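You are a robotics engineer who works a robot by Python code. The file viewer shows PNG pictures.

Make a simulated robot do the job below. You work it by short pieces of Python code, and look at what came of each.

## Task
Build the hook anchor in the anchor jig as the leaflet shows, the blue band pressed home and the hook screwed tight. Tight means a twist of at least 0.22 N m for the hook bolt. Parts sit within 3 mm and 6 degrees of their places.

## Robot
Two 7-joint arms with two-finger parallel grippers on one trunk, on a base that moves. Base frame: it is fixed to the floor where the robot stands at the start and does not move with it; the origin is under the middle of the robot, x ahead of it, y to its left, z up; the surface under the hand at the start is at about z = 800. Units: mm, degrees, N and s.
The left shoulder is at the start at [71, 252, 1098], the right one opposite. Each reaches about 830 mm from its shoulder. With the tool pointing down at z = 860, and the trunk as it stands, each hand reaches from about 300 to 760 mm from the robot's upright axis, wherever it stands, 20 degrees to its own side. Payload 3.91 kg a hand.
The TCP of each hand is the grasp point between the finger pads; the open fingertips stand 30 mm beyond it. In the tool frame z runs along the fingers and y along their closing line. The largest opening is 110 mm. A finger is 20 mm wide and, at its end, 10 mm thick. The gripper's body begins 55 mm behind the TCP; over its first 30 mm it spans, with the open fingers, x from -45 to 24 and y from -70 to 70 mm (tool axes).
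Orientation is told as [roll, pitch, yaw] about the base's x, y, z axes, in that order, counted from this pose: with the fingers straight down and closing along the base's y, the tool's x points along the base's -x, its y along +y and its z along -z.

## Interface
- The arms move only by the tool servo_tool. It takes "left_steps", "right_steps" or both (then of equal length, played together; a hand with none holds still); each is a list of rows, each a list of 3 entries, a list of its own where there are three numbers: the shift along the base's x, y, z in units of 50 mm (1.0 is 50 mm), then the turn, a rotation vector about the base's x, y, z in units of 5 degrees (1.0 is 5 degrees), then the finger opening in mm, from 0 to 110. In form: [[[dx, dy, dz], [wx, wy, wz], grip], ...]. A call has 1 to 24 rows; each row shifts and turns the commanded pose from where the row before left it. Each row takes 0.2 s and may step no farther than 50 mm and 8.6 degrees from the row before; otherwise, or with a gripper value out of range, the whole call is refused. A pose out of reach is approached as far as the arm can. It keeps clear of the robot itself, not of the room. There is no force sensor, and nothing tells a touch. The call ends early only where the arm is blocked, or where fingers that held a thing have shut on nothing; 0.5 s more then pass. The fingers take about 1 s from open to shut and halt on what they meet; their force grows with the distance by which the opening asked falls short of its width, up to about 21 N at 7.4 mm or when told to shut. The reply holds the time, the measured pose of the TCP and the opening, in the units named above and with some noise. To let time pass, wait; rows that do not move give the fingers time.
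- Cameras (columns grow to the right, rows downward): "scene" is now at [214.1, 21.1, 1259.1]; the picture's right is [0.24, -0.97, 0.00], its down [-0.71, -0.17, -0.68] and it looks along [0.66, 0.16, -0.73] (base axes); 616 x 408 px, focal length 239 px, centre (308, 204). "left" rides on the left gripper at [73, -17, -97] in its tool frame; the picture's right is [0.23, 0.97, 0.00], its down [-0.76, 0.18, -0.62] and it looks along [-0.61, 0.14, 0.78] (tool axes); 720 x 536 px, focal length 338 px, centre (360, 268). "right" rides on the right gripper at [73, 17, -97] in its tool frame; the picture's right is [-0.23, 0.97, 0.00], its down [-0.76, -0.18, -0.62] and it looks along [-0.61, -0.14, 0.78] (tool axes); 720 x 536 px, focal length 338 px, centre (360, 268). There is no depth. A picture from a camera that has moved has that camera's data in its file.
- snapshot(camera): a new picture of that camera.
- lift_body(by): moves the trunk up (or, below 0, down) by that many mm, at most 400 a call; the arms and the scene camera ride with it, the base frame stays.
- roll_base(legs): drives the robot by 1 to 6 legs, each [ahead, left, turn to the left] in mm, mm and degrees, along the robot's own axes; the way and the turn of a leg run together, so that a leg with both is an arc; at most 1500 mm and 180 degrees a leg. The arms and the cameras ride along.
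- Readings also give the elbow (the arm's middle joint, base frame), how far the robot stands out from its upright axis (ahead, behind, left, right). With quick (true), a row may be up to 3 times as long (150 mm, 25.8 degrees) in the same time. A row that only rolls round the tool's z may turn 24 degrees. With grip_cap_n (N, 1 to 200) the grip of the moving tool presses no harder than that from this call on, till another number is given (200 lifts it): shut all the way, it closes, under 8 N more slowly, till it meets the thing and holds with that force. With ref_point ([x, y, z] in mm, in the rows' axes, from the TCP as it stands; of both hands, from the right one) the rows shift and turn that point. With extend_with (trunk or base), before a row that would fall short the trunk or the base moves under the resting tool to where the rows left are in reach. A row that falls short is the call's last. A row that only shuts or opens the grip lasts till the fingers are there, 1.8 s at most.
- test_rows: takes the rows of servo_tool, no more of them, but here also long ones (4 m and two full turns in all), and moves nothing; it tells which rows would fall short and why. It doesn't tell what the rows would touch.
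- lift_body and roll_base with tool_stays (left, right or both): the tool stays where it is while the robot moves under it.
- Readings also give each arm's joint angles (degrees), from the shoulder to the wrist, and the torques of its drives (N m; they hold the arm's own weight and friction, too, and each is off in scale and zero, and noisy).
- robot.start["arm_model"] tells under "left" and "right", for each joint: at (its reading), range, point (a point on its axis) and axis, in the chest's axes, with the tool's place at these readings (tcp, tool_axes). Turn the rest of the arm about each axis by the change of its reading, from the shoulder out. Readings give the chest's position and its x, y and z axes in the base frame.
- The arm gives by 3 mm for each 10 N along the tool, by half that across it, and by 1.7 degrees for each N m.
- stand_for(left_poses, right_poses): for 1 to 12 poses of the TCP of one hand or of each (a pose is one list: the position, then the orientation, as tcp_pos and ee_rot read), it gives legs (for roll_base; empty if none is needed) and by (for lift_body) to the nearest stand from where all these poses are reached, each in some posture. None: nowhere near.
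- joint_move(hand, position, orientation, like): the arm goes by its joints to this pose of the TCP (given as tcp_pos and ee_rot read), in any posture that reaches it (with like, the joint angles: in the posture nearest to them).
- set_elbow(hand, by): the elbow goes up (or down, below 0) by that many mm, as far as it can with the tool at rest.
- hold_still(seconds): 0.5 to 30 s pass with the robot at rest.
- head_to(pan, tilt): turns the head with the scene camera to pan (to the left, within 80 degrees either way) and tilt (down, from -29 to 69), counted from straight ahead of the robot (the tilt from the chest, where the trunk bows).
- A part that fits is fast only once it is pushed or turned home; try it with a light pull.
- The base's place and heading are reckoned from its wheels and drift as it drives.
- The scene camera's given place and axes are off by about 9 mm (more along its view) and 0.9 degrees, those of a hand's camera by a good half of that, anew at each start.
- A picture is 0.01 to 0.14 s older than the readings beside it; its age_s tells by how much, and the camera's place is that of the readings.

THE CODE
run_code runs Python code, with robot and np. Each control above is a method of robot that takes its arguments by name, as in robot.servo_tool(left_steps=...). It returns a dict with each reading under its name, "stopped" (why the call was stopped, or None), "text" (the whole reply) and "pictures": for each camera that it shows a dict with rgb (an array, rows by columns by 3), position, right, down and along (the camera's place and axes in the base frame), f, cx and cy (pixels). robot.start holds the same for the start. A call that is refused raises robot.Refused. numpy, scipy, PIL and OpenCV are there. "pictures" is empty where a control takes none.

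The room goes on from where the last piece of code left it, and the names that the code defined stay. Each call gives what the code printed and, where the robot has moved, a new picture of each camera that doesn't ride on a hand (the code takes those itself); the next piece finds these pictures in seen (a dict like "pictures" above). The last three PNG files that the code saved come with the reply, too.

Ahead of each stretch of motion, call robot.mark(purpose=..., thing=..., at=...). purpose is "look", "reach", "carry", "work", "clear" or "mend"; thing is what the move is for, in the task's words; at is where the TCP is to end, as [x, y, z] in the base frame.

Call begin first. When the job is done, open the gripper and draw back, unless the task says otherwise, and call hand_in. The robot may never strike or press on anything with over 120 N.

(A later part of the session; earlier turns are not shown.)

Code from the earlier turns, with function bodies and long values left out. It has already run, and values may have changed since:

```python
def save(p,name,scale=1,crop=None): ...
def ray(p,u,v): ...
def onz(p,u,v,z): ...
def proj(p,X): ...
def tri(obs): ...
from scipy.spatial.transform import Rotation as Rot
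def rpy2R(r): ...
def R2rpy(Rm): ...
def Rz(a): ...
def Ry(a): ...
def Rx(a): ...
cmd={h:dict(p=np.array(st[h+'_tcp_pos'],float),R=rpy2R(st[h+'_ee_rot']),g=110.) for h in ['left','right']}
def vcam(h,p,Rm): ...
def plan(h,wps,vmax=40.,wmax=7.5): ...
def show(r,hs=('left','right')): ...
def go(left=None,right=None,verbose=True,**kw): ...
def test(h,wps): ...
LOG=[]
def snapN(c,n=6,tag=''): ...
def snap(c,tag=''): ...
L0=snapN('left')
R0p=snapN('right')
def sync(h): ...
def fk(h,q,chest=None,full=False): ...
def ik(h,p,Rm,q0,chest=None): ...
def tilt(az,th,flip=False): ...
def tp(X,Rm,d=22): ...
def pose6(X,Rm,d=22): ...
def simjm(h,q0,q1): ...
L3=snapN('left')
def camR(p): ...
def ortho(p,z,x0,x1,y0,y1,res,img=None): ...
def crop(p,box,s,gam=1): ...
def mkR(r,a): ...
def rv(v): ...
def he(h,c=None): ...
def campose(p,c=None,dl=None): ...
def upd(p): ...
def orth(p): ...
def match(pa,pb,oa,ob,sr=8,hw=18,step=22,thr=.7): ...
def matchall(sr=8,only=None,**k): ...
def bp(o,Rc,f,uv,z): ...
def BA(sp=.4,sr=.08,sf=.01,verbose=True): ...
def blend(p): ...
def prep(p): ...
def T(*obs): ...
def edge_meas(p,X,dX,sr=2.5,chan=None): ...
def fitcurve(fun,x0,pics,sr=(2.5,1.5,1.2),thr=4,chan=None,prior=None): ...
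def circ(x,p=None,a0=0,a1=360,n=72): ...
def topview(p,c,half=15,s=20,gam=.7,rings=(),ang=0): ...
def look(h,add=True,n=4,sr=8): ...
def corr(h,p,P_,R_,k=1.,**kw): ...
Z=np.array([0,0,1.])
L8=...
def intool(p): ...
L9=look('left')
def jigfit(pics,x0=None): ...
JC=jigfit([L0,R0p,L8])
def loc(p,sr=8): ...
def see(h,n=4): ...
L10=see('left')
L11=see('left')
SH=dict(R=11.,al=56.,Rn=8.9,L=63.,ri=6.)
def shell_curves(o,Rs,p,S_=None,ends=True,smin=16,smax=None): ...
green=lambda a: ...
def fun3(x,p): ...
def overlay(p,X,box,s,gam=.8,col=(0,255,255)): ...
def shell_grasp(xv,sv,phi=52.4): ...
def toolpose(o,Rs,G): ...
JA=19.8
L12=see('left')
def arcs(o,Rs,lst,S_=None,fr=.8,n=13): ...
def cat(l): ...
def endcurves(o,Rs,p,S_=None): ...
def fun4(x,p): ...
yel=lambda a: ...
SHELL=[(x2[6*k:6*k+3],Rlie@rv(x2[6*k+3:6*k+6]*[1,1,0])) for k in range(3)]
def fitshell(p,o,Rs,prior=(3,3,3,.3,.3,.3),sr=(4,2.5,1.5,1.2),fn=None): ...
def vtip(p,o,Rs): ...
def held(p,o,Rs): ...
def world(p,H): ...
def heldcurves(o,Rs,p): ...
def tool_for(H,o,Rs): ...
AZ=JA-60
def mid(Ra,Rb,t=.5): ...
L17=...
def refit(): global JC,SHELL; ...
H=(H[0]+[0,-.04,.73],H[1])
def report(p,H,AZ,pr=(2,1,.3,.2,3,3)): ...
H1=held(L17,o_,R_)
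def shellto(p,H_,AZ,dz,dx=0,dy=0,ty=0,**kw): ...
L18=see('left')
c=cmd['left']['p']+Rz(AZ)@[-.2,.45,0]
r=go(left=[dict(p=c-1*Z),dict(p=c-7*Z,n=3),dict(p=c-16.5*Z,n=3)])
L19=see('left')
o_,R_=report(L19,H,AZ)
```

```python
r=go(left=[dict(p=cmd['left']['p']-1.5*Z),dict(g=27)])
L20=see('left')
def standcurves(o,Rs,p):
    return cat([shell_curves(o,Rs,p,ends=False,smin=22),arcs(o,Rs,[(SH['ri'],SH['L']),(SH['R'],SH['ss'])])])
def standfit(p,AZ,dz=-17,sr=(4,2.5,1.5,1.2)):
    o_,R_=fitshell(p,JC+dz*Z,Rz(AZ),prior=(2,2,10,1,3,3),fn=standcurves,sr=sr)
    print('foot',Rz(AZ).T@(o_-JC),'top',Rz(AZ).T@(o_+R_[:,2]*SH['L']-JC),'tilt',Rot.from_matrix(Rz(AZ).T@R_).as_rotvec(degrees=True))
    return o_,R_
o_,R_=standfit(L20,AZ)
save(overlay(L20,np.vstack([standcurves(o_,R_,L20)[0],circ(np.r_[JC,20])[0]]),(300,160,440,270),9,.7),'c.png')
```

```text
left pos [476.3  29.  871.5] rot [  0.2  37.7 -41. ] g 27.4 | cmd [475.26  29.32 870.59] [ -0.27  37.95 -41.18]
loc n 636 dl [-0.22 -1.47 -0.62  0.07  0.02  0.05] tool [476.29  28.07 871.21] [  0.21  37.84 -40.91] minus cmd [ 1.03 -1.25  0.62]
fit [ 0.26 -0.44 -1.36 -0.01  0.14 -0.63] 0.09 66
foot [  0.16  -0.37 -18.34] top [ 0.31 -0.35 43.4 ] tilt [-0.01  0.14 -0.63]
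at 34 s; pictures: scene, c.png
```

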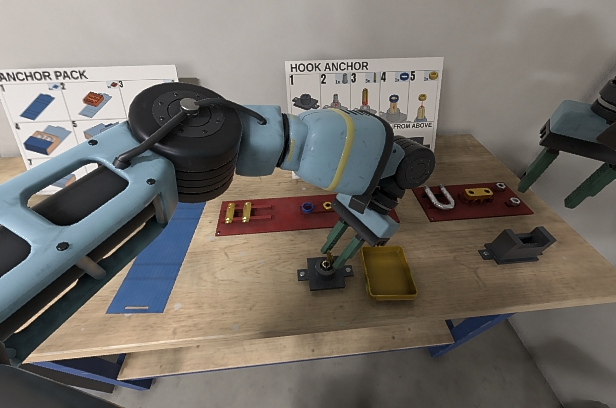

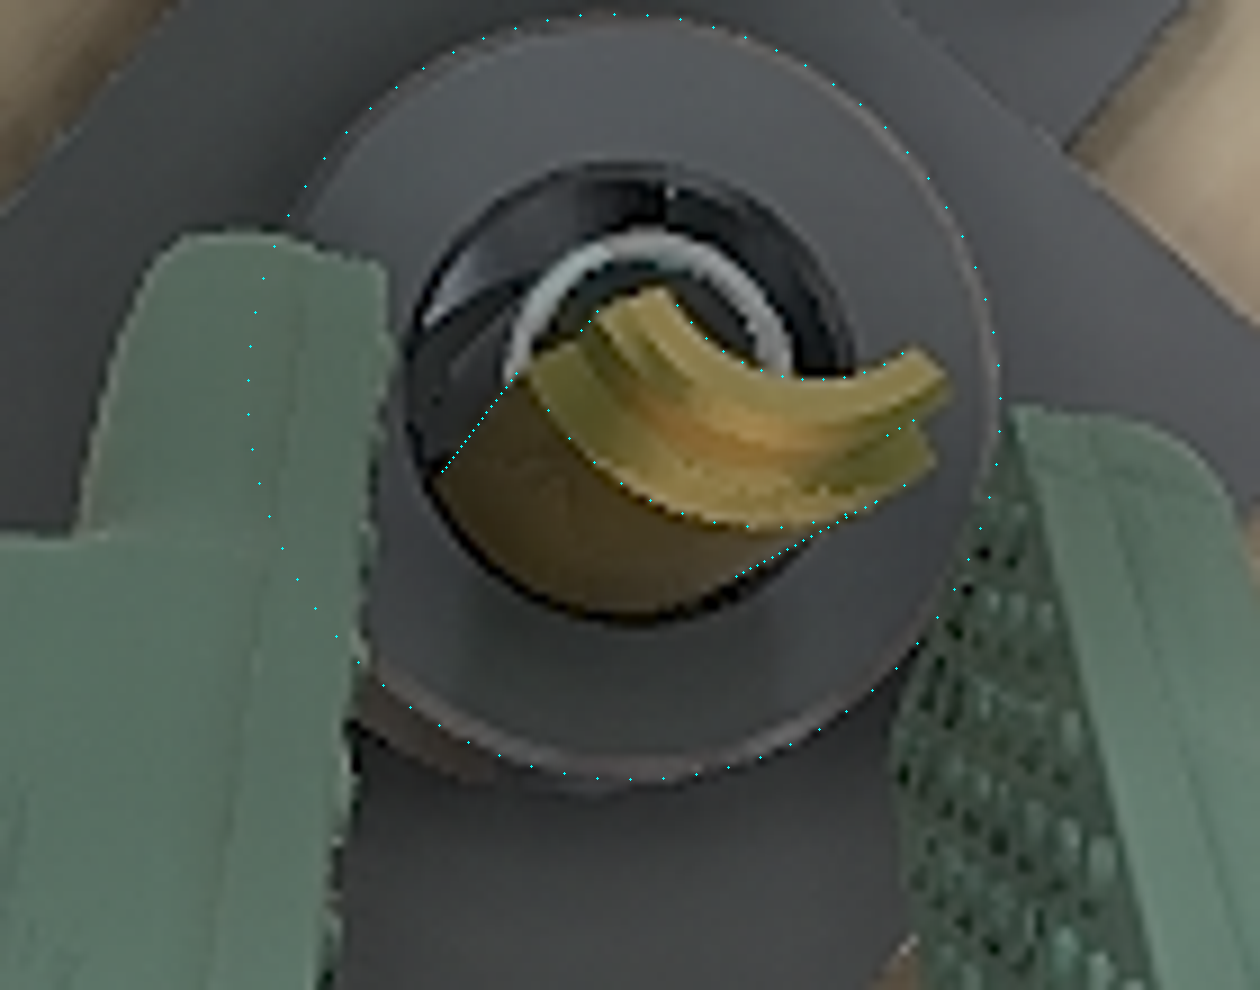

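```python
TIP=np.array([9.8,0,31.])
def shell_grasp(xv,sv,phi=52.4):
    f=np.radians(phi);z=np.array([-np.cos(f),0,-np.sin(f)]);x=np.array([-np.sin(f),0,np.cos(f)])
    Rg=np.stack([x,np.cross(z,x),z],1);return np.array([xv,0,sv])-Rg@TIP,Rg
def vtip(p,o,Rs): return Rs.T@(p['tp']+p['tR']@TIP-o)
SHELL=[(o-.74*Z+[0,-.15,0],Rs) for o,Rs in SHELL]
def clearance(h,w,top=876,skip=0):
    _,ps=plan(h,w,vmax=5,wmax=2);out=[]
    for p,Rm,g in ps[skip:]:
        pts=[(np.array([sx*10,sy*(g/2+t),30]),0) for sx in(-1,1) for sy in(-1,1) for t in (0,10)]+[(he(h)[0]-15*he(h)[1][:,2],36)]+[(np.array([x,y,-55]),0) for x in(-45,24) for y in(-75,0,75)]
        d=[]
        for q,rad in pts:
            X=p+Rm@q;d.append(np.hypot(max(np.linalg.norm(X[:2]-JC[:2])-11,0),max(X[2]-top,0))-rad)
        out.append((min(d[:8]),d[8],min(d[9:]),(p+Rm@pts[8][0])[2]-36))
    return np.min(out,0)
G=shell_grasp(2.2,41.6)
pg,Rg=toolpose(*SHELL[1],G);c=cmd['left']['p'];Rc=cmd['left']['R']
w1=dict(p=c-45*Rc[:,2],n=2)
w=[w1,dict(p=(w1['p']+pg)/2+45*Z,R=mid(Rc,Rg,.5)),dict(p=pg+14*Z,R=Rg)]
print(clearance('left',w,skip=9))
if 'every row' in robot.test_rows(left_steps=plan('left',w)[0])['text']:
    robot.mark(purpose='reach',thing='second shell',at=pg.tolist())
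    r=go(left=w)
    L21=look('left',add=False)
    oB,RB=fitshell(L21,*SHELL[1]);print('V tip in shell',vtip(L21,oB,RB))
    save(overlay(L21,endcurves(oB,RB,L21)[0],(300,120,460,240),8),'c.png')
```

```text
[ 10.41  84.38  62.44 828.07]
left pos [531.7 255.2 854.9] rot [ -0.1 -50.2  20. ] g 27.4 | cmd [530.62 254.69 854.95] [ -0.   -49.93  19.89]
fit [-0.77  0.36  2.03  0.98  1.56 -0.01] 0.21 78
V tip in shell [17.21 -0.31 39.15]
at 38 s; pictures: scene, c.png
```

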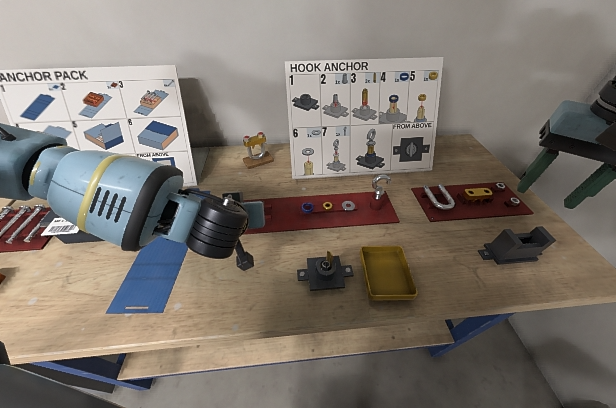

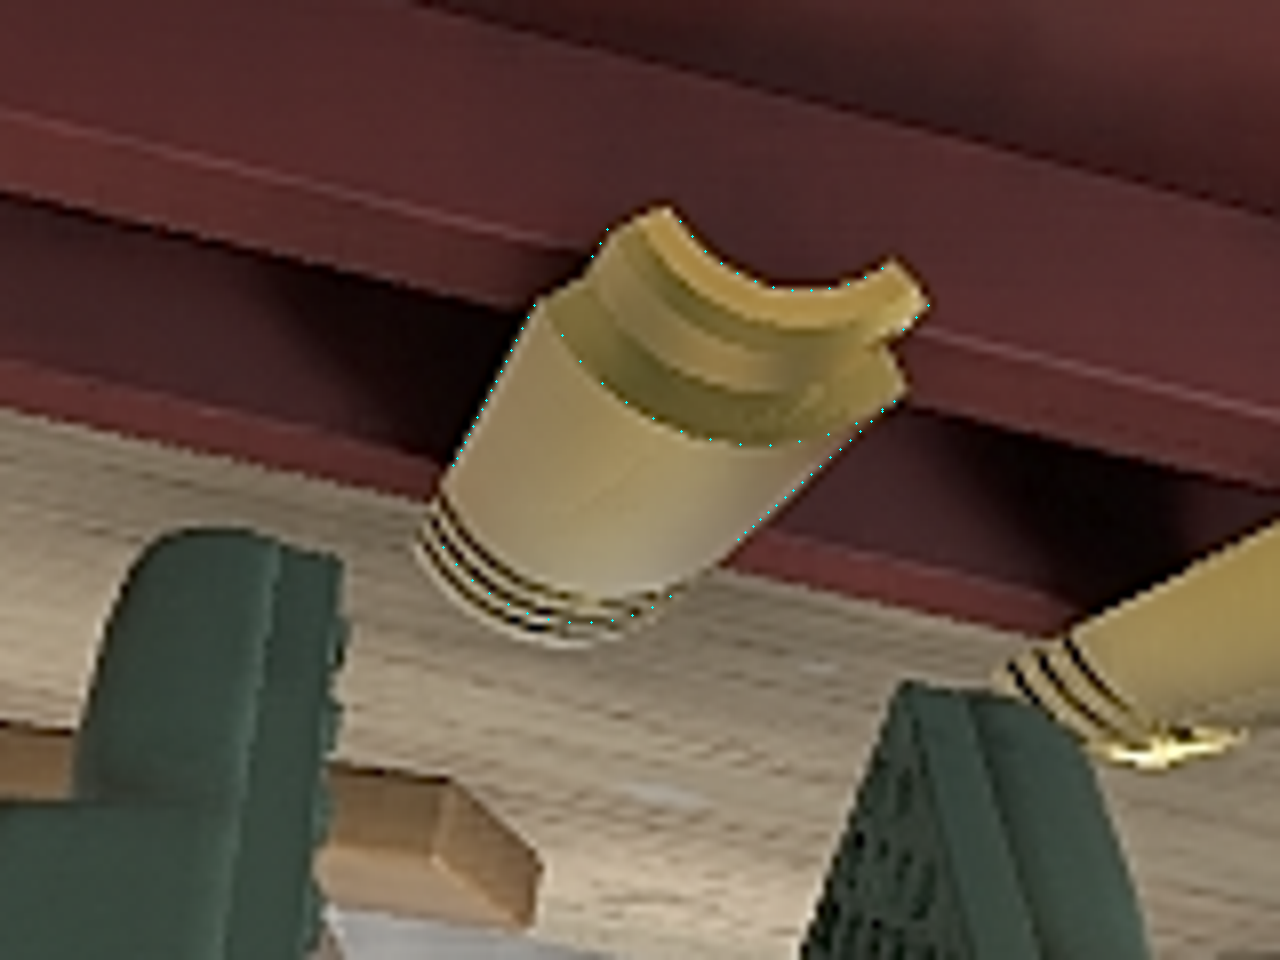

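```python
PR=(3,3,.4,.03,.03,.1)
oB,RB=fitshell(L21,*SHELL[1],prior=PR,fn=standcurves);print('V tip in shell',vtip(L21,oB,RB))
pg,Rg=toolpose(oB,RB,G)
r=go(left=[corr('left',L21,pg,Rg,k=1,n=3)])
L22=look('left',add=False)
oB,RB=fitshell(L22,oB,RB,prior=PR,fn=standcurves);print('V tip in shell',vtip(L22,oB,RB))
save(overlay(L22,endcurves(oB,RB,L22)[0],(300,150,460,260),8),'c.png')
```

```text
fit [-0.87  0.41  0.04  0.   -0.   -0.  ] 0.15 70
V tip in shell [17.28 -0.34 40.86]
left pos [530.7 254.5 841.2] rot [  0.2 -50.   19.5] g 27.6 | cmd [529.32 254.61 840.01] [  0.1  -49.65  19.64]
fit [ 0.15 -0.15 -0.02 -0.    0.    0.  ] 0.09 70
V tip in shell [ 3.58 -0.54 41.61]
at 39 s; pictures: scene, c.png
```

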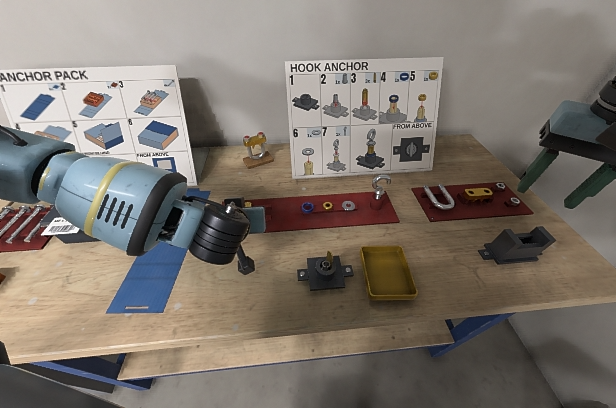

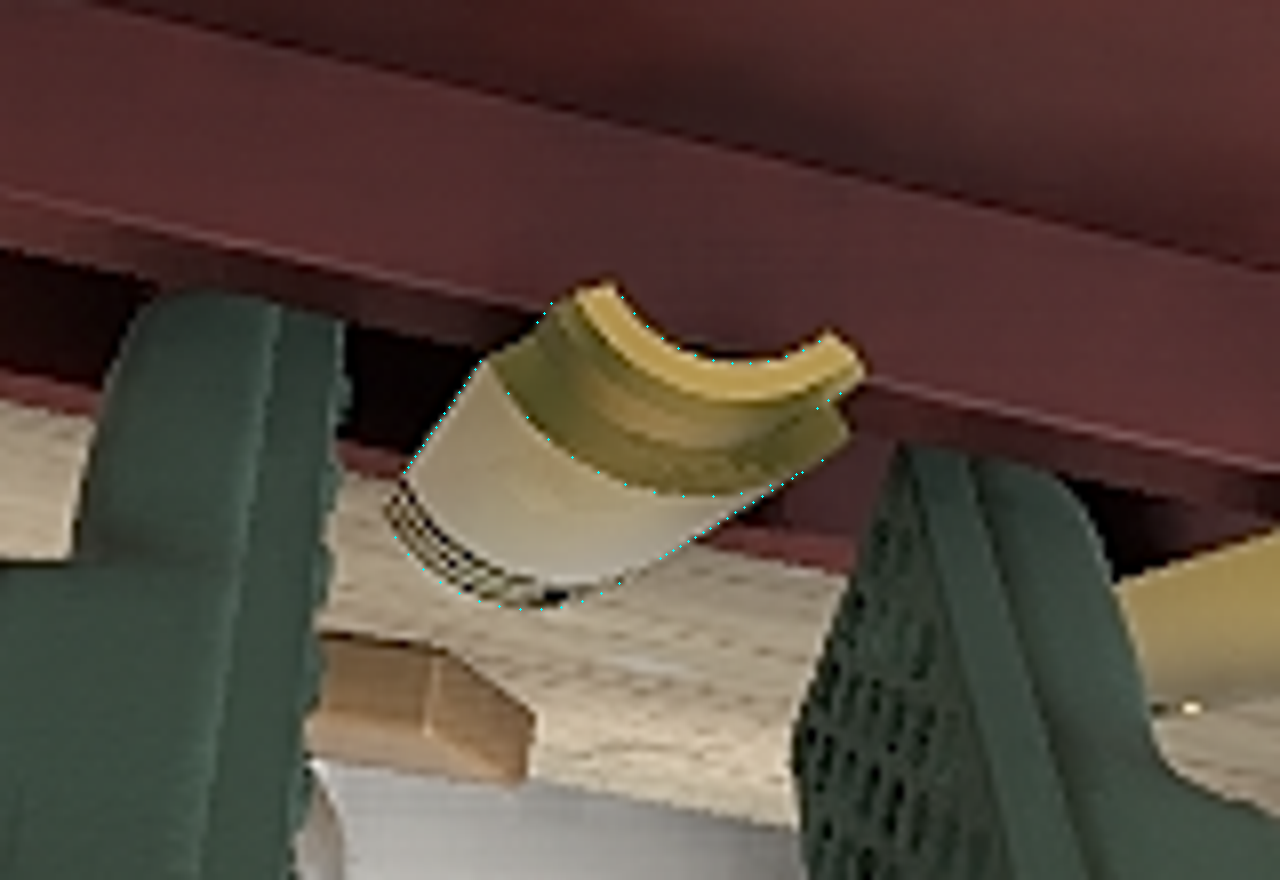

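```python
print(r['left_joint torques'])
r=go(left=[dict(p=cmd['left']['p']+RB@[-1.5,.4,-.1])]);print(r['left_joint torques'])
L22=look('left',add=False)
oB,RB=fitshell(L22,oB,RB,prior=PR,fn=standcurves);v=vtip(L22,oB,RB);print('V tip in shell',v)
if v[0]<2.8:
    H=held(L22,oB,RB)
    r=go(left=[dict(g=0)],grip_cap_n=15)
    robot.mark(purpose='carry',thing='second shell',at=[460,75,878])
    r=go(left=[dict(p=cmd['left']['p']+15*Z,n=2)])
    L23=look('left',add=False)
    HM=proj(L23,endcurves(*world(L23,H),L23)[0])[:,0]>359.5;HM[-13:]=False
    o_,R_=fitshell(L23,*world(L23,H),prior=(2,1,.3,.2,3,3),fn=heldcurves);H1=held(L23,o_,R_)
    save(np.hstack([overlay(L22,endcurves(*world(L22,H),L22)[0],(320,160,440,260),6),overlay(L23,endcurves(o_,R_,L23)[0],(320,160,440,260),6)]),'c.png')
```

```text
[12.92, 0.07, 4.84, 0.67, 0.35, -0.15, 0.01]
left pos [530.6 254.5 841.1] rot [ -0.1 -50.1  19.6] g 27.6 | cmd [529.21 254.99 838.5 ] [  0.1  -49.65  19.64]
[10.91, 0.07, 4.35, 0.54, 0.74, 0.02, 0.06]
fit [-0.32 -0.16  0.03  0.   -0.    0.  ] 0.14 68
V tip in shell [ 3.55 -0.47 41.64]
at 39 s; pictures: scene
```

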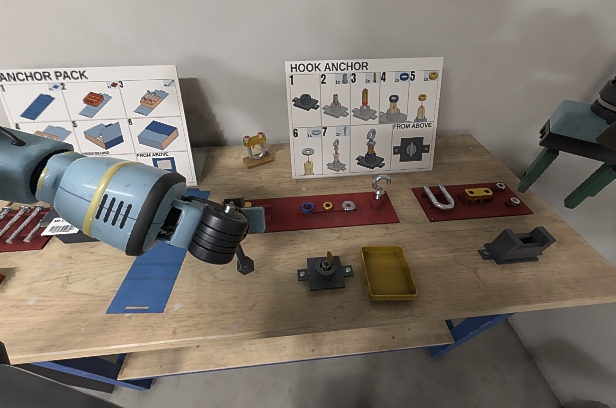

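```python
def railpts(k):
    o,Rs=SHELL[k];return o
def fun5(x,p):
    return cat([standcurves(SHELL[k][0]+SHELL[1][1]@x[:3],SHELL[k][1],p) for k in (0,1)])
for p in (L21,L22):
    xx,e,n=fitcurve(fun5,[-.9,.2,0],[p],sr=(4,2.5,1.5,1.2),chan=yel,thr=3)
    print(xx,e,n,vtip(p,SHELL[1][0]+SHELL[1][1]@xx,SHELL[1][1]))
o,Rs=SHELL[1][0]+SHELL[1][1]@xx,SHELL[1][1]
X=np.vstack([fun5(xx,L22)[0]]+[o+np.array([[xr,y,s] for y in range(-25,55,2)])@Rs.T for xr,s in ((3.6,44),(3.2,52.8))])
save(overlay(L22,X,(300,160,540,280),6,.6),'c.png')
save(snapN('scene'),'s.png',8,(190,180,290,280))
```

```text
[-0.84  0.4   0.18] 0.19 128 [17.25 -0.33 40.71]
[-1.05  0.1   0.14] 0.23 124 [ 3.56 -0.48 41.55]
at 39 s; pictures: c.png, s.png
```

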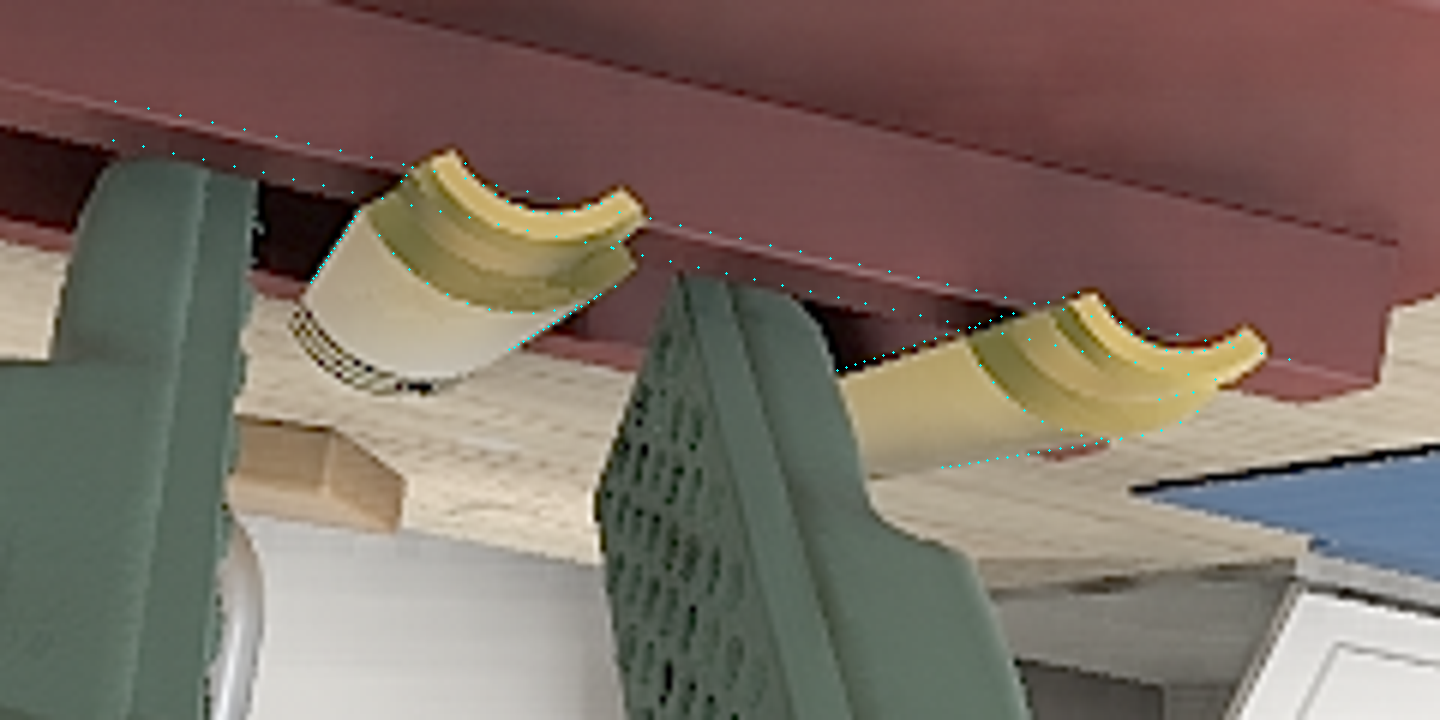

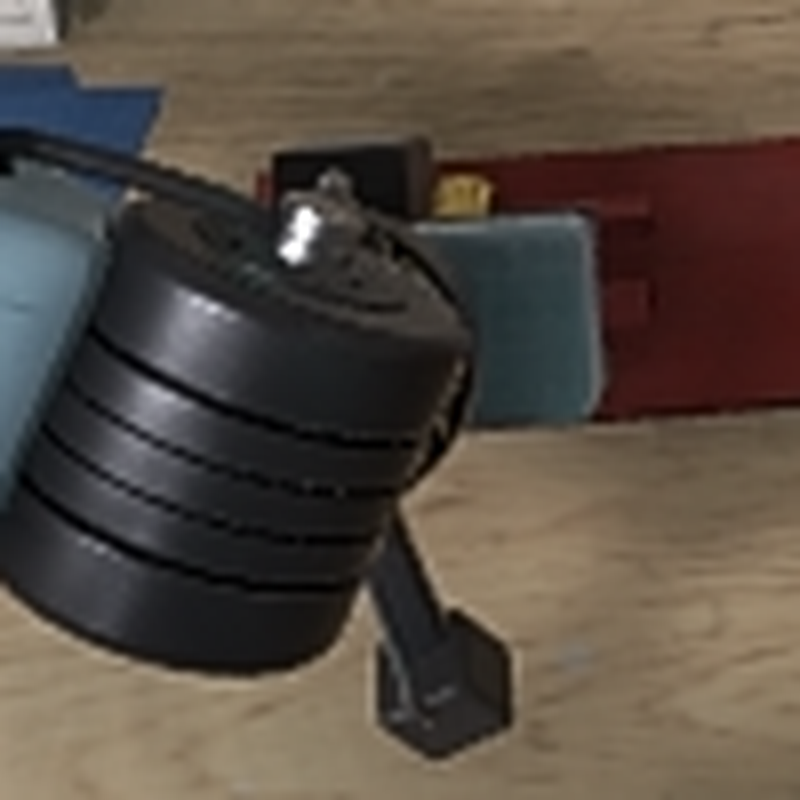

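```python
r=go(left=[dict(p=cmd['left']['p']+RB@[1.4,0,-1.9])]);print(r['left_joint torques'])
L22=look('left',add=False)
oB,RB=fitshell(L22,oB,RB,prior=PR,fn=standcurves);v=vtip(L22,oB,RB);print('V tip in shell',v)
def griplift(Lp,o,Rs,name,at):
    global H,H1,HM
    H=held(Lp,o,Rs)
    r=go(left=[dict(g=0)],grip_cap_n=15)
    robot.mark(purpose='carry',thing=name,at=at)
    r=go(left=[dict(p=cmd['left']['p']+15*Z,n=2)])
    Lq=look('left',add=False)
    HM=proj(Lq,endcurves(*world(Lq,H),Lq)[0])[:,0]>359.5;HM[-13:]=False
    o_,R_=fitshell(Lq,*world(Lq,H),prior=(2,1,.3,.2,3,3),fn=heldcurves);H1=held(Lq,o_,R_)
    save(np.hstack([overlay(Lp,endcurves(*world(Lp,H),Lp)[0],(320,160,440,260),6),overlay(Lq,endcurves(o_,R_,Lq)[0],(320,160,440,260),6)]),'c.png')
if v[0]<2.7: griplift(L22,oB,RB,'second shell',[460,75,878])
```

```text
left pos [531.9 256.  840.5] rot [  0.  -49.9  19.5] g 27.4 | cmd [531.05 255.66 839.82] [  0.1  -49.65  19.64]
[14.04, -0.56, 6.07, -0.19, -0.19, -0.26, 0.06]
fit [ 0.06  0.27 -0.01  0.   -0.    0.  ] 0.08 69
V tip in shell [ 2.65  0.13 39.81]
left pos [532.1 256.3 840.1] rot [  0.  -50.   19.9] g 16.6 | cmd [531.05 255.66 839.82] [  0.1  -49.65  19.64]
left pos [532.4 256.4 856.2] rot [  0. -50.  20.] g 16.5 | cmd [531.05 255.66 854.82] [  0.1  -49.65  19.64]
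fit [ 0.82  0.51 -0.01  0.   -0.82  3.22] 0.19 46
at 42 s; pictures: scene, c.png
```

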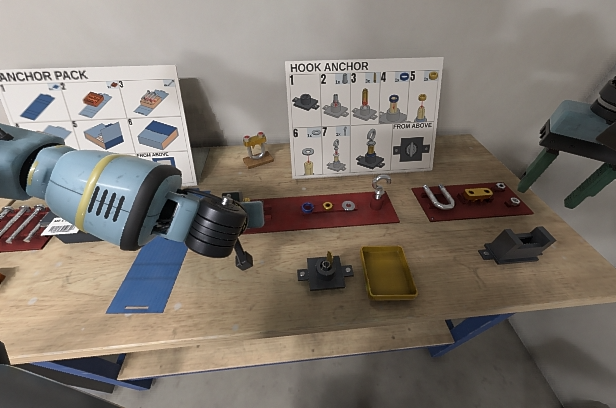

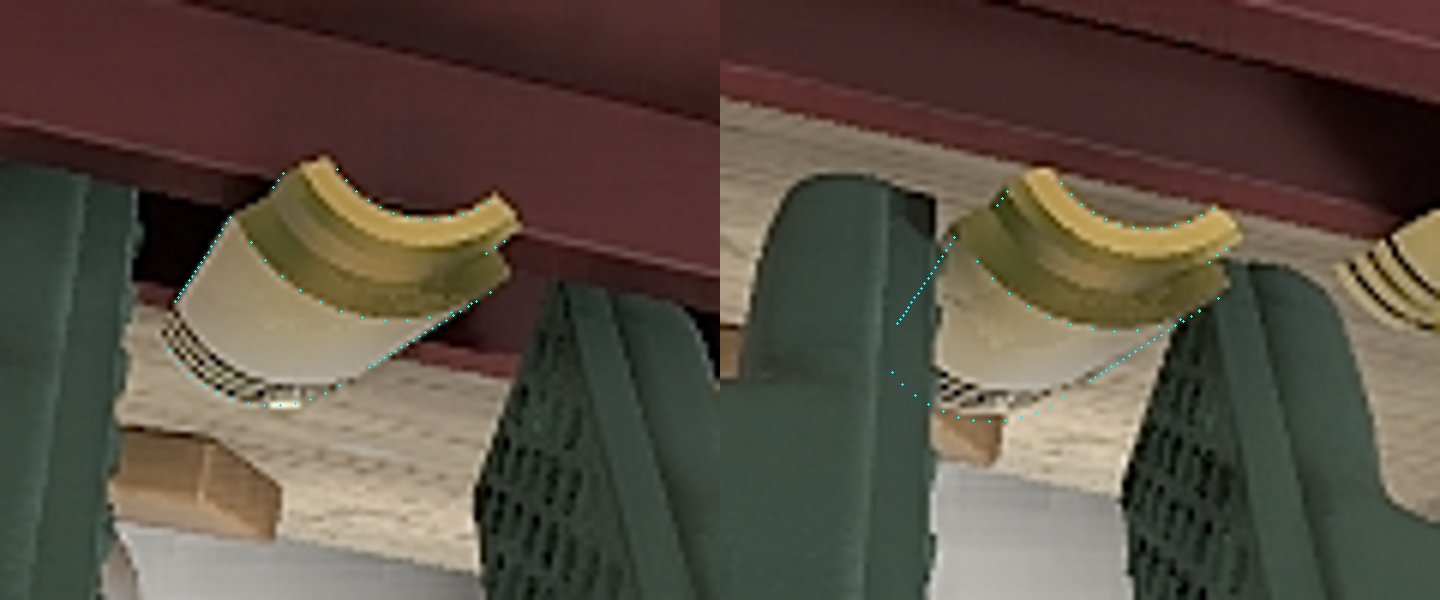

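```python
H=(H[0]+H[1]@[.6,0,0],H[1])
AZ=JA+60
pp,Rp=tool_for(H,JC+Rz(AZ)@[3.5,0,14],Rz(AZ)@Ry(3))
c=cmd['left']['p'];Rc=cmd['left']['R']
w=[dict(p=pp+Rz(AZ)@[35,0,8],R=Rp),dict(p=pp,n=2)]
print(clearance('left',w))
rr=robot.test_rows(left_steps=plan('left',w)[0]);print(rr['text'])
if 'every row' in rr['text']:
    r=go(left=w);print(r['left_joint angles'])
    L24=see('left');o_,R_=report(L24,H,AZ);H1=held(L24,o_,R_)
```

```text
[  9.23  70.02  92.82 833.48]
every row is in reach
left pos [462.4  83.2 901.4] rot [-0.5 40.5 80. ] g 16.5 | cmd [461.44  81.21 901.46] [-0.46 40.68 79.51]
[116.5, 45.3, -94.7, 109.7, 113.2, -52.4, 133.8]
loc n 197 dl [-1.19 -0.73 -0.68 -0.04  0.05 -0.13] tool [462.34  82.28 901.15] [-0.39 40.57 79.83] minus cmd [ 0.91  1.07 -0.31]
fit [-0.09  0.17 -0.   -0.    0.04  0.92] 0.06 52
foot [ 4.7  -0.76 13.64] tilt [0.06 2.93 1.2 ]
at 45 s; pictures: scene, c.png
```

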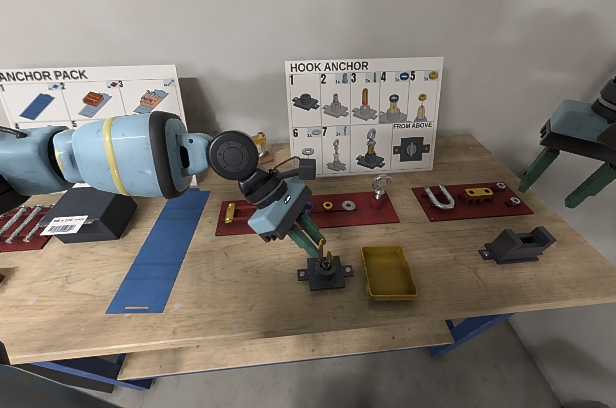

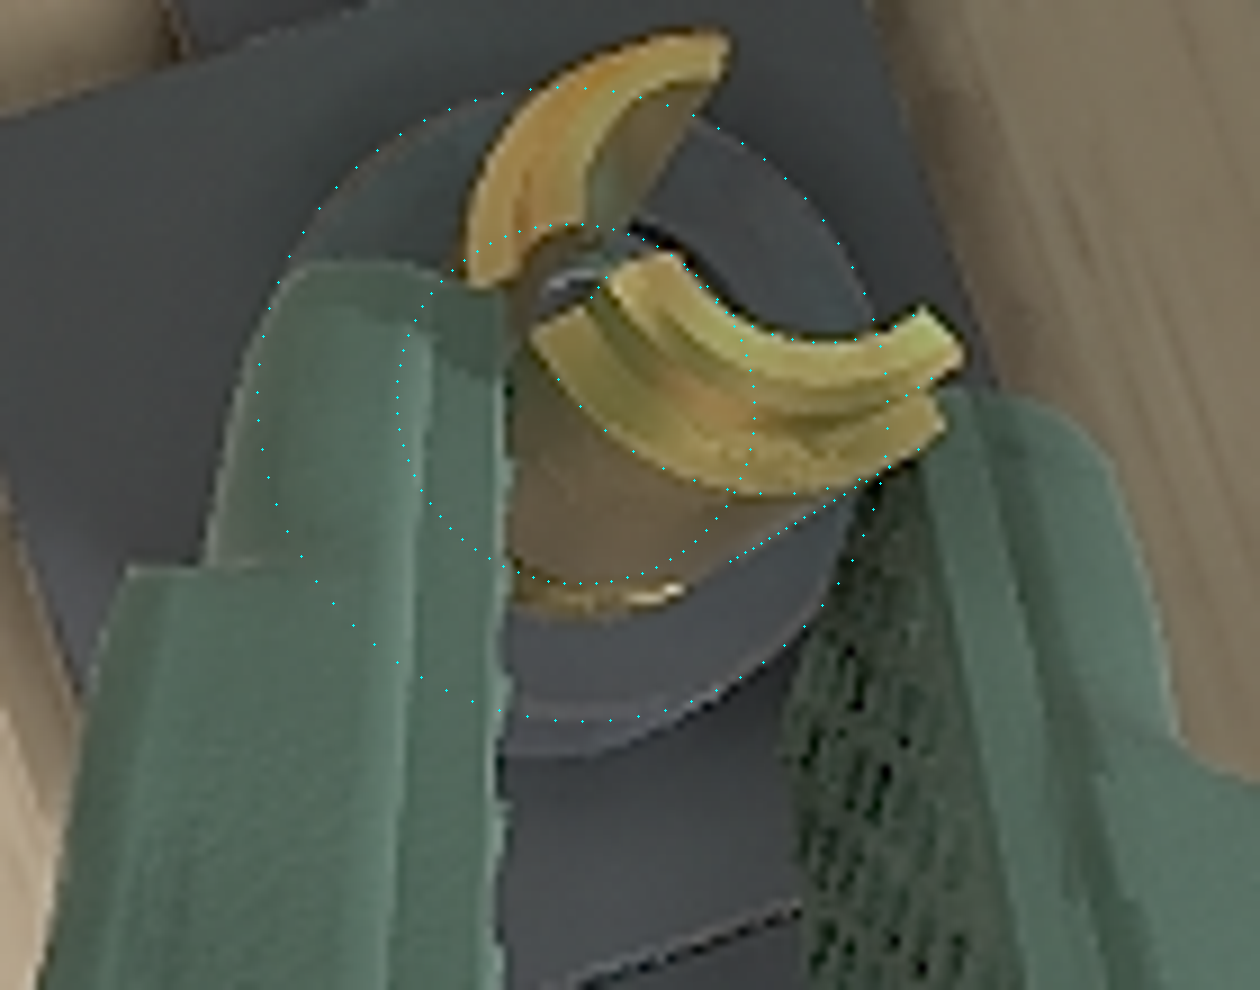

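```python
r=go(left=[shellto(L24,H1,AZ,8,dx=.8,ty=4,n=2),shellto(L24,H1,AZ,2,dx=.3,ty=4)])
L25=see('left');o_,R_=report(L25,H,AZ);H1=held(L25,o_,R_);print(r['left_joint torques'])
print('jig in this picture',Rz(AZ).T@(fitcurve(circ,np.r_[JC,20],[L25],thr=2,sr=(1.5,1),prior=[5,5,.01,.01])[0][:3]-JC))
```

```text
left pos [462.5  78.  891.3] rot [-0.6 41.4 78.2] g 16.5 | cmd [460.66  77.95 889.21] [-0.61 41.75 78.21]
loc n 193 dl [-1.06  0.56 -1.61  0.01  0.03  0.06] tool [462.06  78.65 889.81] [-0.54 41.46 78.36] minus cmd [1.4  0.7  0.59]
fit [-0.11  0.12 -0.   -0.    0.08  0.71] 0.08 52
foot [ 0.15 -0.46  2.81] tilt [ 0.    3.86 -0.4 ]
[16.92, 1.28, 8.51, 0.5, 0.51, 0.47, 0.16]
jig in this picture [ 0.09 -0.18  0.  ]
at 46 s; pictures: scene, c.png
```

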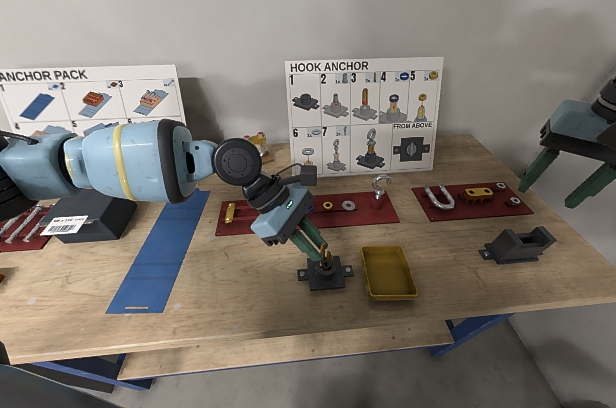

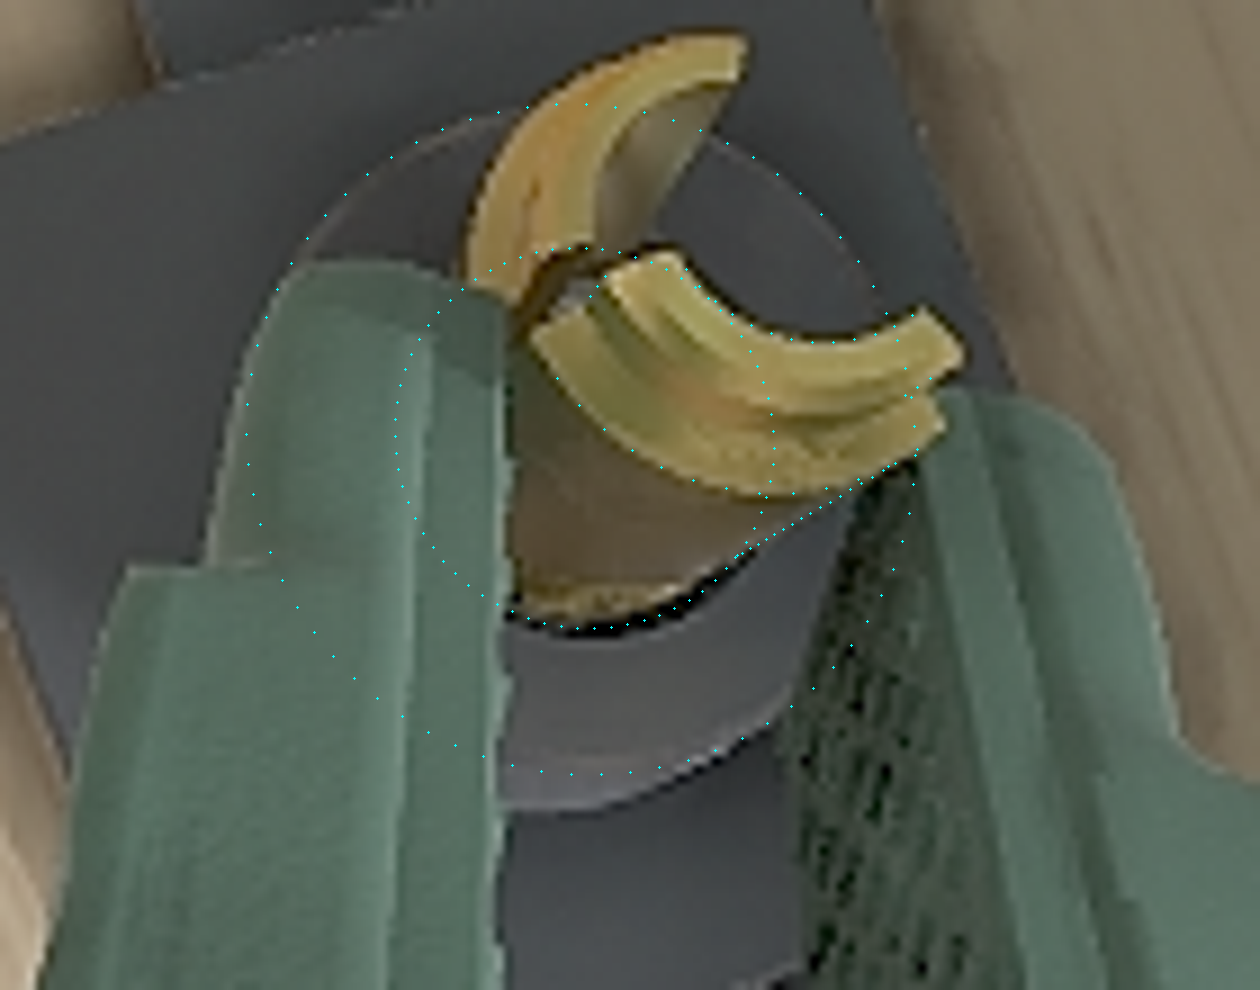

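```python
c=cmd['left']['p']
r=go(left=[dict(p=c+Rz(AZ)@[.1,.35,-3]),dict(p=c+Rz(AZ)@[-.4,.35,-13],n=4)])
L26=see('left');o_,R_=report(L26,H,AZ);print(r['left_joint torques'])
```

```text
left pos [460.9  77.2 876.5] rot [-0.5 41.5 78.4] g 16.5 | cmd [460.25  77.62 876.21] [-0.61 41.75 78.21]
loc n 184 dl [-0.58  0.89 -0.01 -0.08 -0.03  0.05] tool [461.28  78.52 876.78] [-0.53 41.49 78.41] minus cmd [1.03 0.9  0.56]
fit [-0.12  0.14  0.   -0.01  0.08  0.93] 0.08 52
foot [ -0.14   0.25 -10.21] tilt [ 0.01  3.89 -0.13]
[15.85, 0.66, 8.17, 0.07, 0.4, 0.38, 0.07]
at 48 s; pictures: scene, c.png
```

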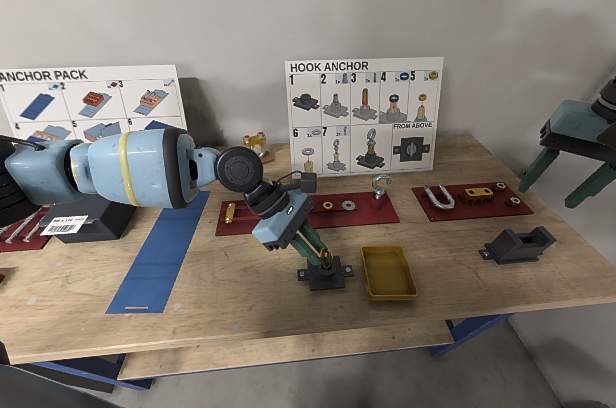

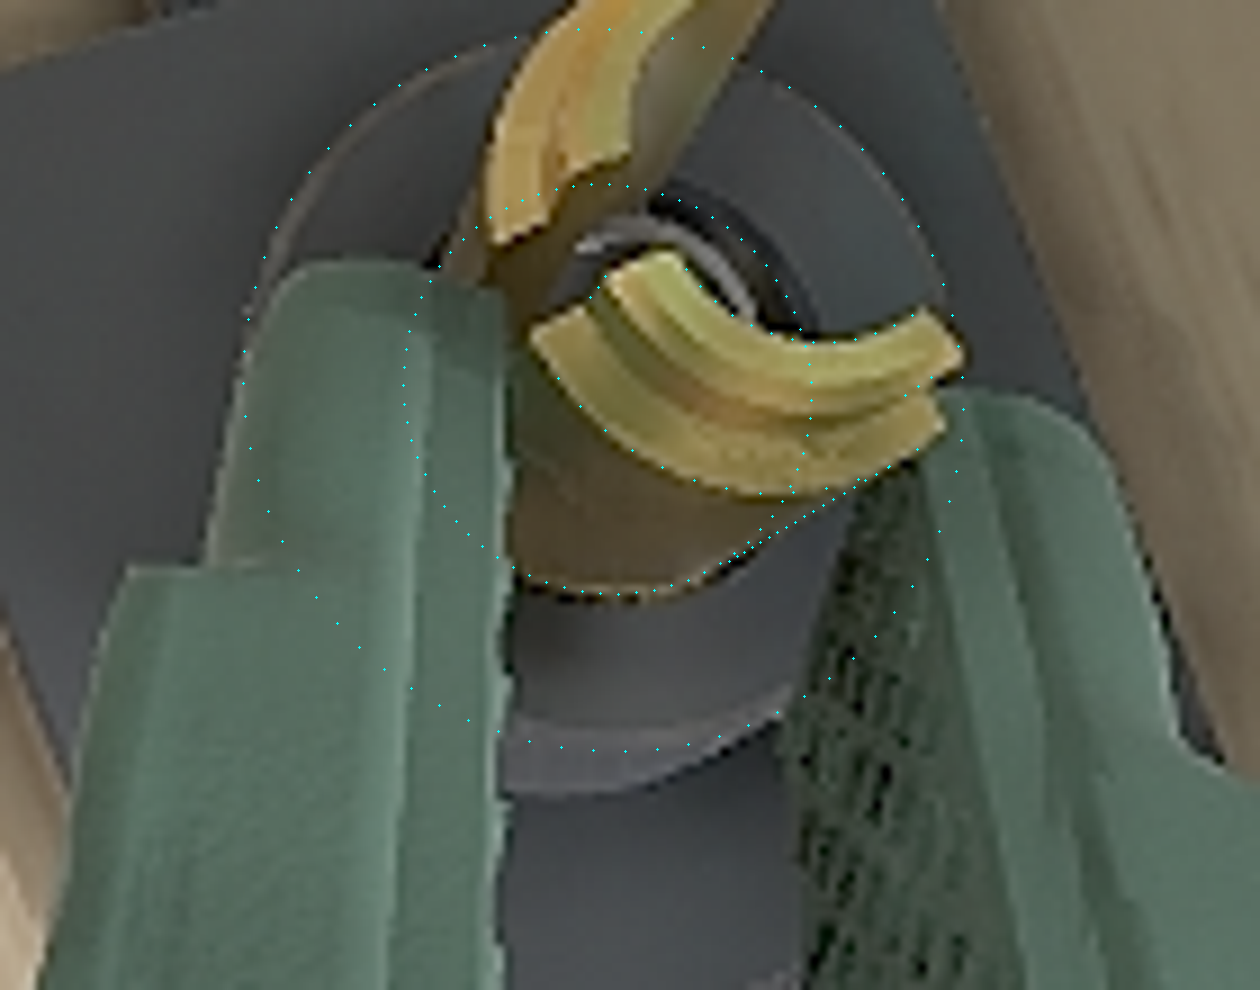

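```python
r=go(left=[dict(p=cmd['left']['p']+Rz(AZ)@[-.35,0,-2]),dict(g=27)])
L27=see('left')
o_,R_=standfit(L27,AZ,-18.3)
save(overlay(L27,np.vstack([standcurves(o_,R_,L27)[0],circ(np.r_[JC,20])[0],circ(np.r_[JC+43.4*Z,6.37])[0]]),(300,140,440,250),9,.7),'c.png')
```

```text
left pos [460.4  79.  873.7] rot [-0.5 41.4 78.4] g 26.6 | cmd [460.19  77.28 874.21] [-0.61 41.75 78.21]
loc n 167 dl [-0.49 -0.32 -0.14 -0.05  0.01 -0.01] tool [461.24  78.52 874.12] [-0.53 41.47 78.4 ] minus cmd [ 1.05  1.24 -0.1 ]
fit [-0.22 -0.03 -0.14  0.05 -0.44  1.59] 0.14 59
foot [  0.09  -0.19 -18.49] top [-0.38 -0.25 43.25] tilt [ 0.05 -0.44  1.59]
at 49 s; pictures: scene, c.png
```

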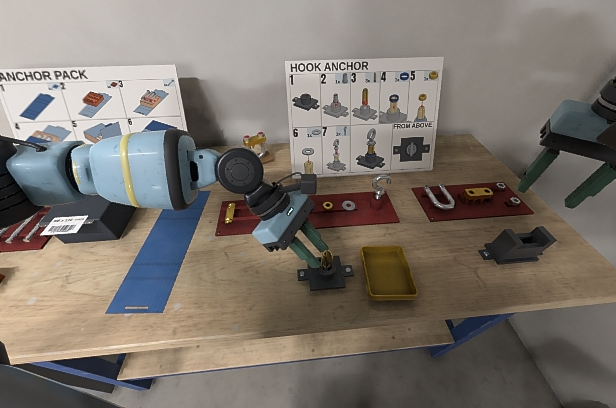

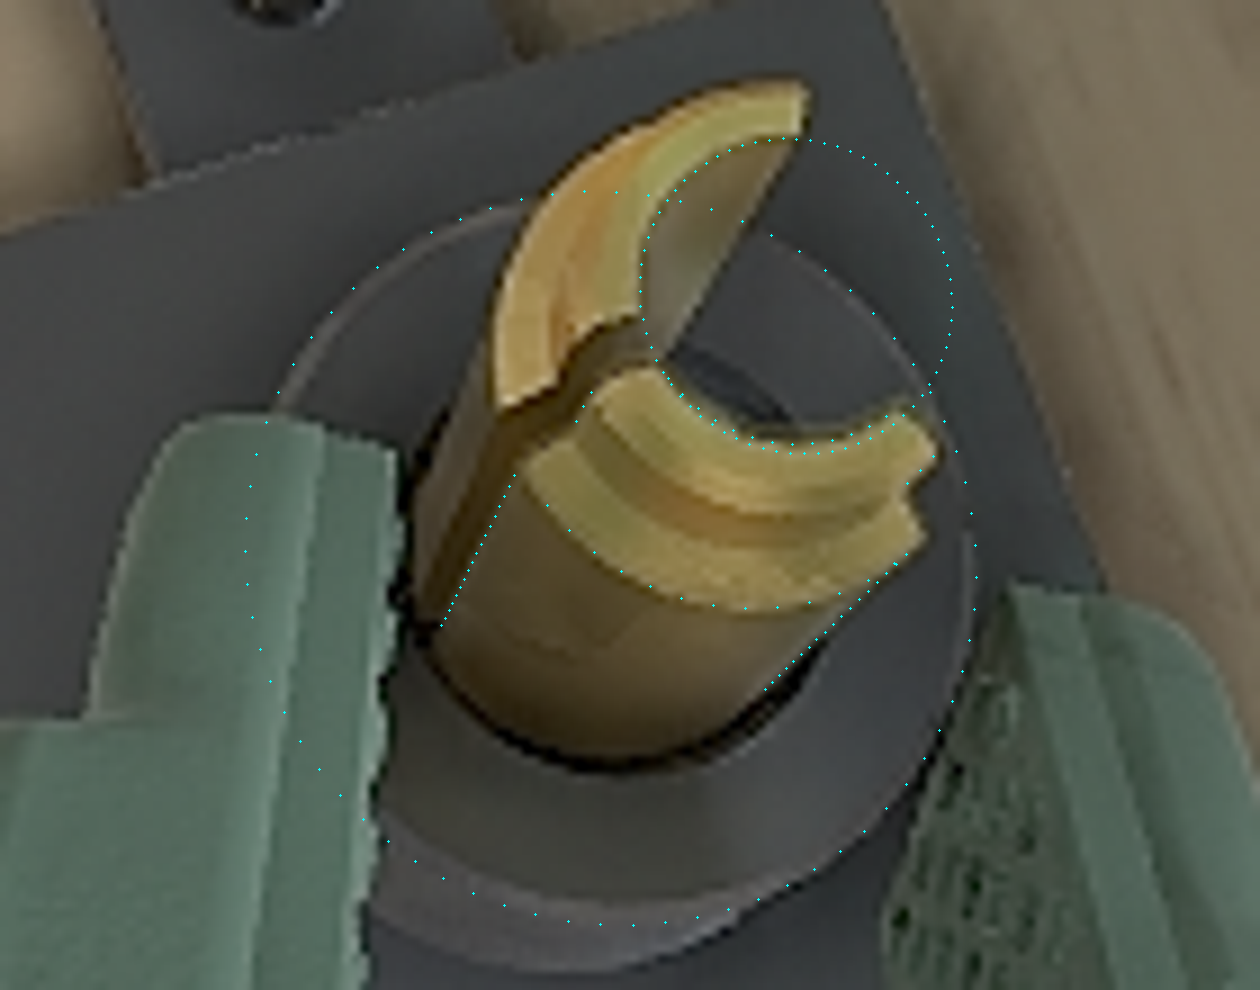

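```python
G=shell_grasp(2.3,39.4)
oA=SHELL[0][0]-.9*Z
pg,Rg=toolpose(oA,SHELL[0][1],G);c=cmd['left']['p'];Rc=cmd['left']['R']
w1=dict(p=c+Rz(AZ)@[35,0,22],n=2)
w=[w1,dict(p=(w1['p']+pg)/2+25*Z,R=mid(Rc,Rg,.5)),dict(p=pg+14*Z,R=Rg)]
print(clearance('left',w,skip=9))
if 'every row' in robot.test_rows(left_steps=plan('left',w)[0])['text']:
    robot.mark(purpose='reach',thing='third shell',at=pg.tolist())
    r=go(left=w)
    L28=look('left',add=False)
    oA,RA=fitshell(L28,oA,SHELL[0][1],prior=PR,fn=standcurves);v=vtip(L28,oA,RA);print('V tip in shell',v)
    if abs(v[0]-16.3)<2.5 and abs(v[1])<2:
        pg,Rg=toolpose(oA,RA,G)
        r=go(left=[corr('left',L28,pg,Rg,k=1,n=3)]);print(r['left_joint torques'])
        L29=look('left',add=False)
        oA,RA=fitshell(L29,oA,RA,prior=PR,fn=standcurves);print('V tip in shell',vtip(L29,oA,RA))
        save(overlay(L29,endcurves(oA,RA,L29)[0],(300,150,460,260),8),'c.png')
```

```text
[ 33.22  96.45 108.51 827.14]
left pos [520.2 294.3 854.8] rot [  0.2 -50.3  20.1] g 26.6 | cmd [519.05 292.83 854.1 ] [ -0.   -49.97  19.99]
fit [ 0.42  0.63  0.04  0.   -0.   -0.  ] 0.12 70
V tip in shell [16.1   0.1  38.31]
left pos [520.2 292.7 839.8] rot [ -0.1 -49.8  20.1] g 26.6 | cmd [517.6  292.34 840.45] [ -0.23 -49.66  19.93]
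[13.48, 0.27, 6.77, 0.72, -0.62, -0.39, 0.15]
fit [-0.98 -0.51 -0.05  0.   -0.    0.01] 0.14 69
V tip in shell [ 2.33 -1.02 38.63]
at 54 s; pictures: scene, c.png
```

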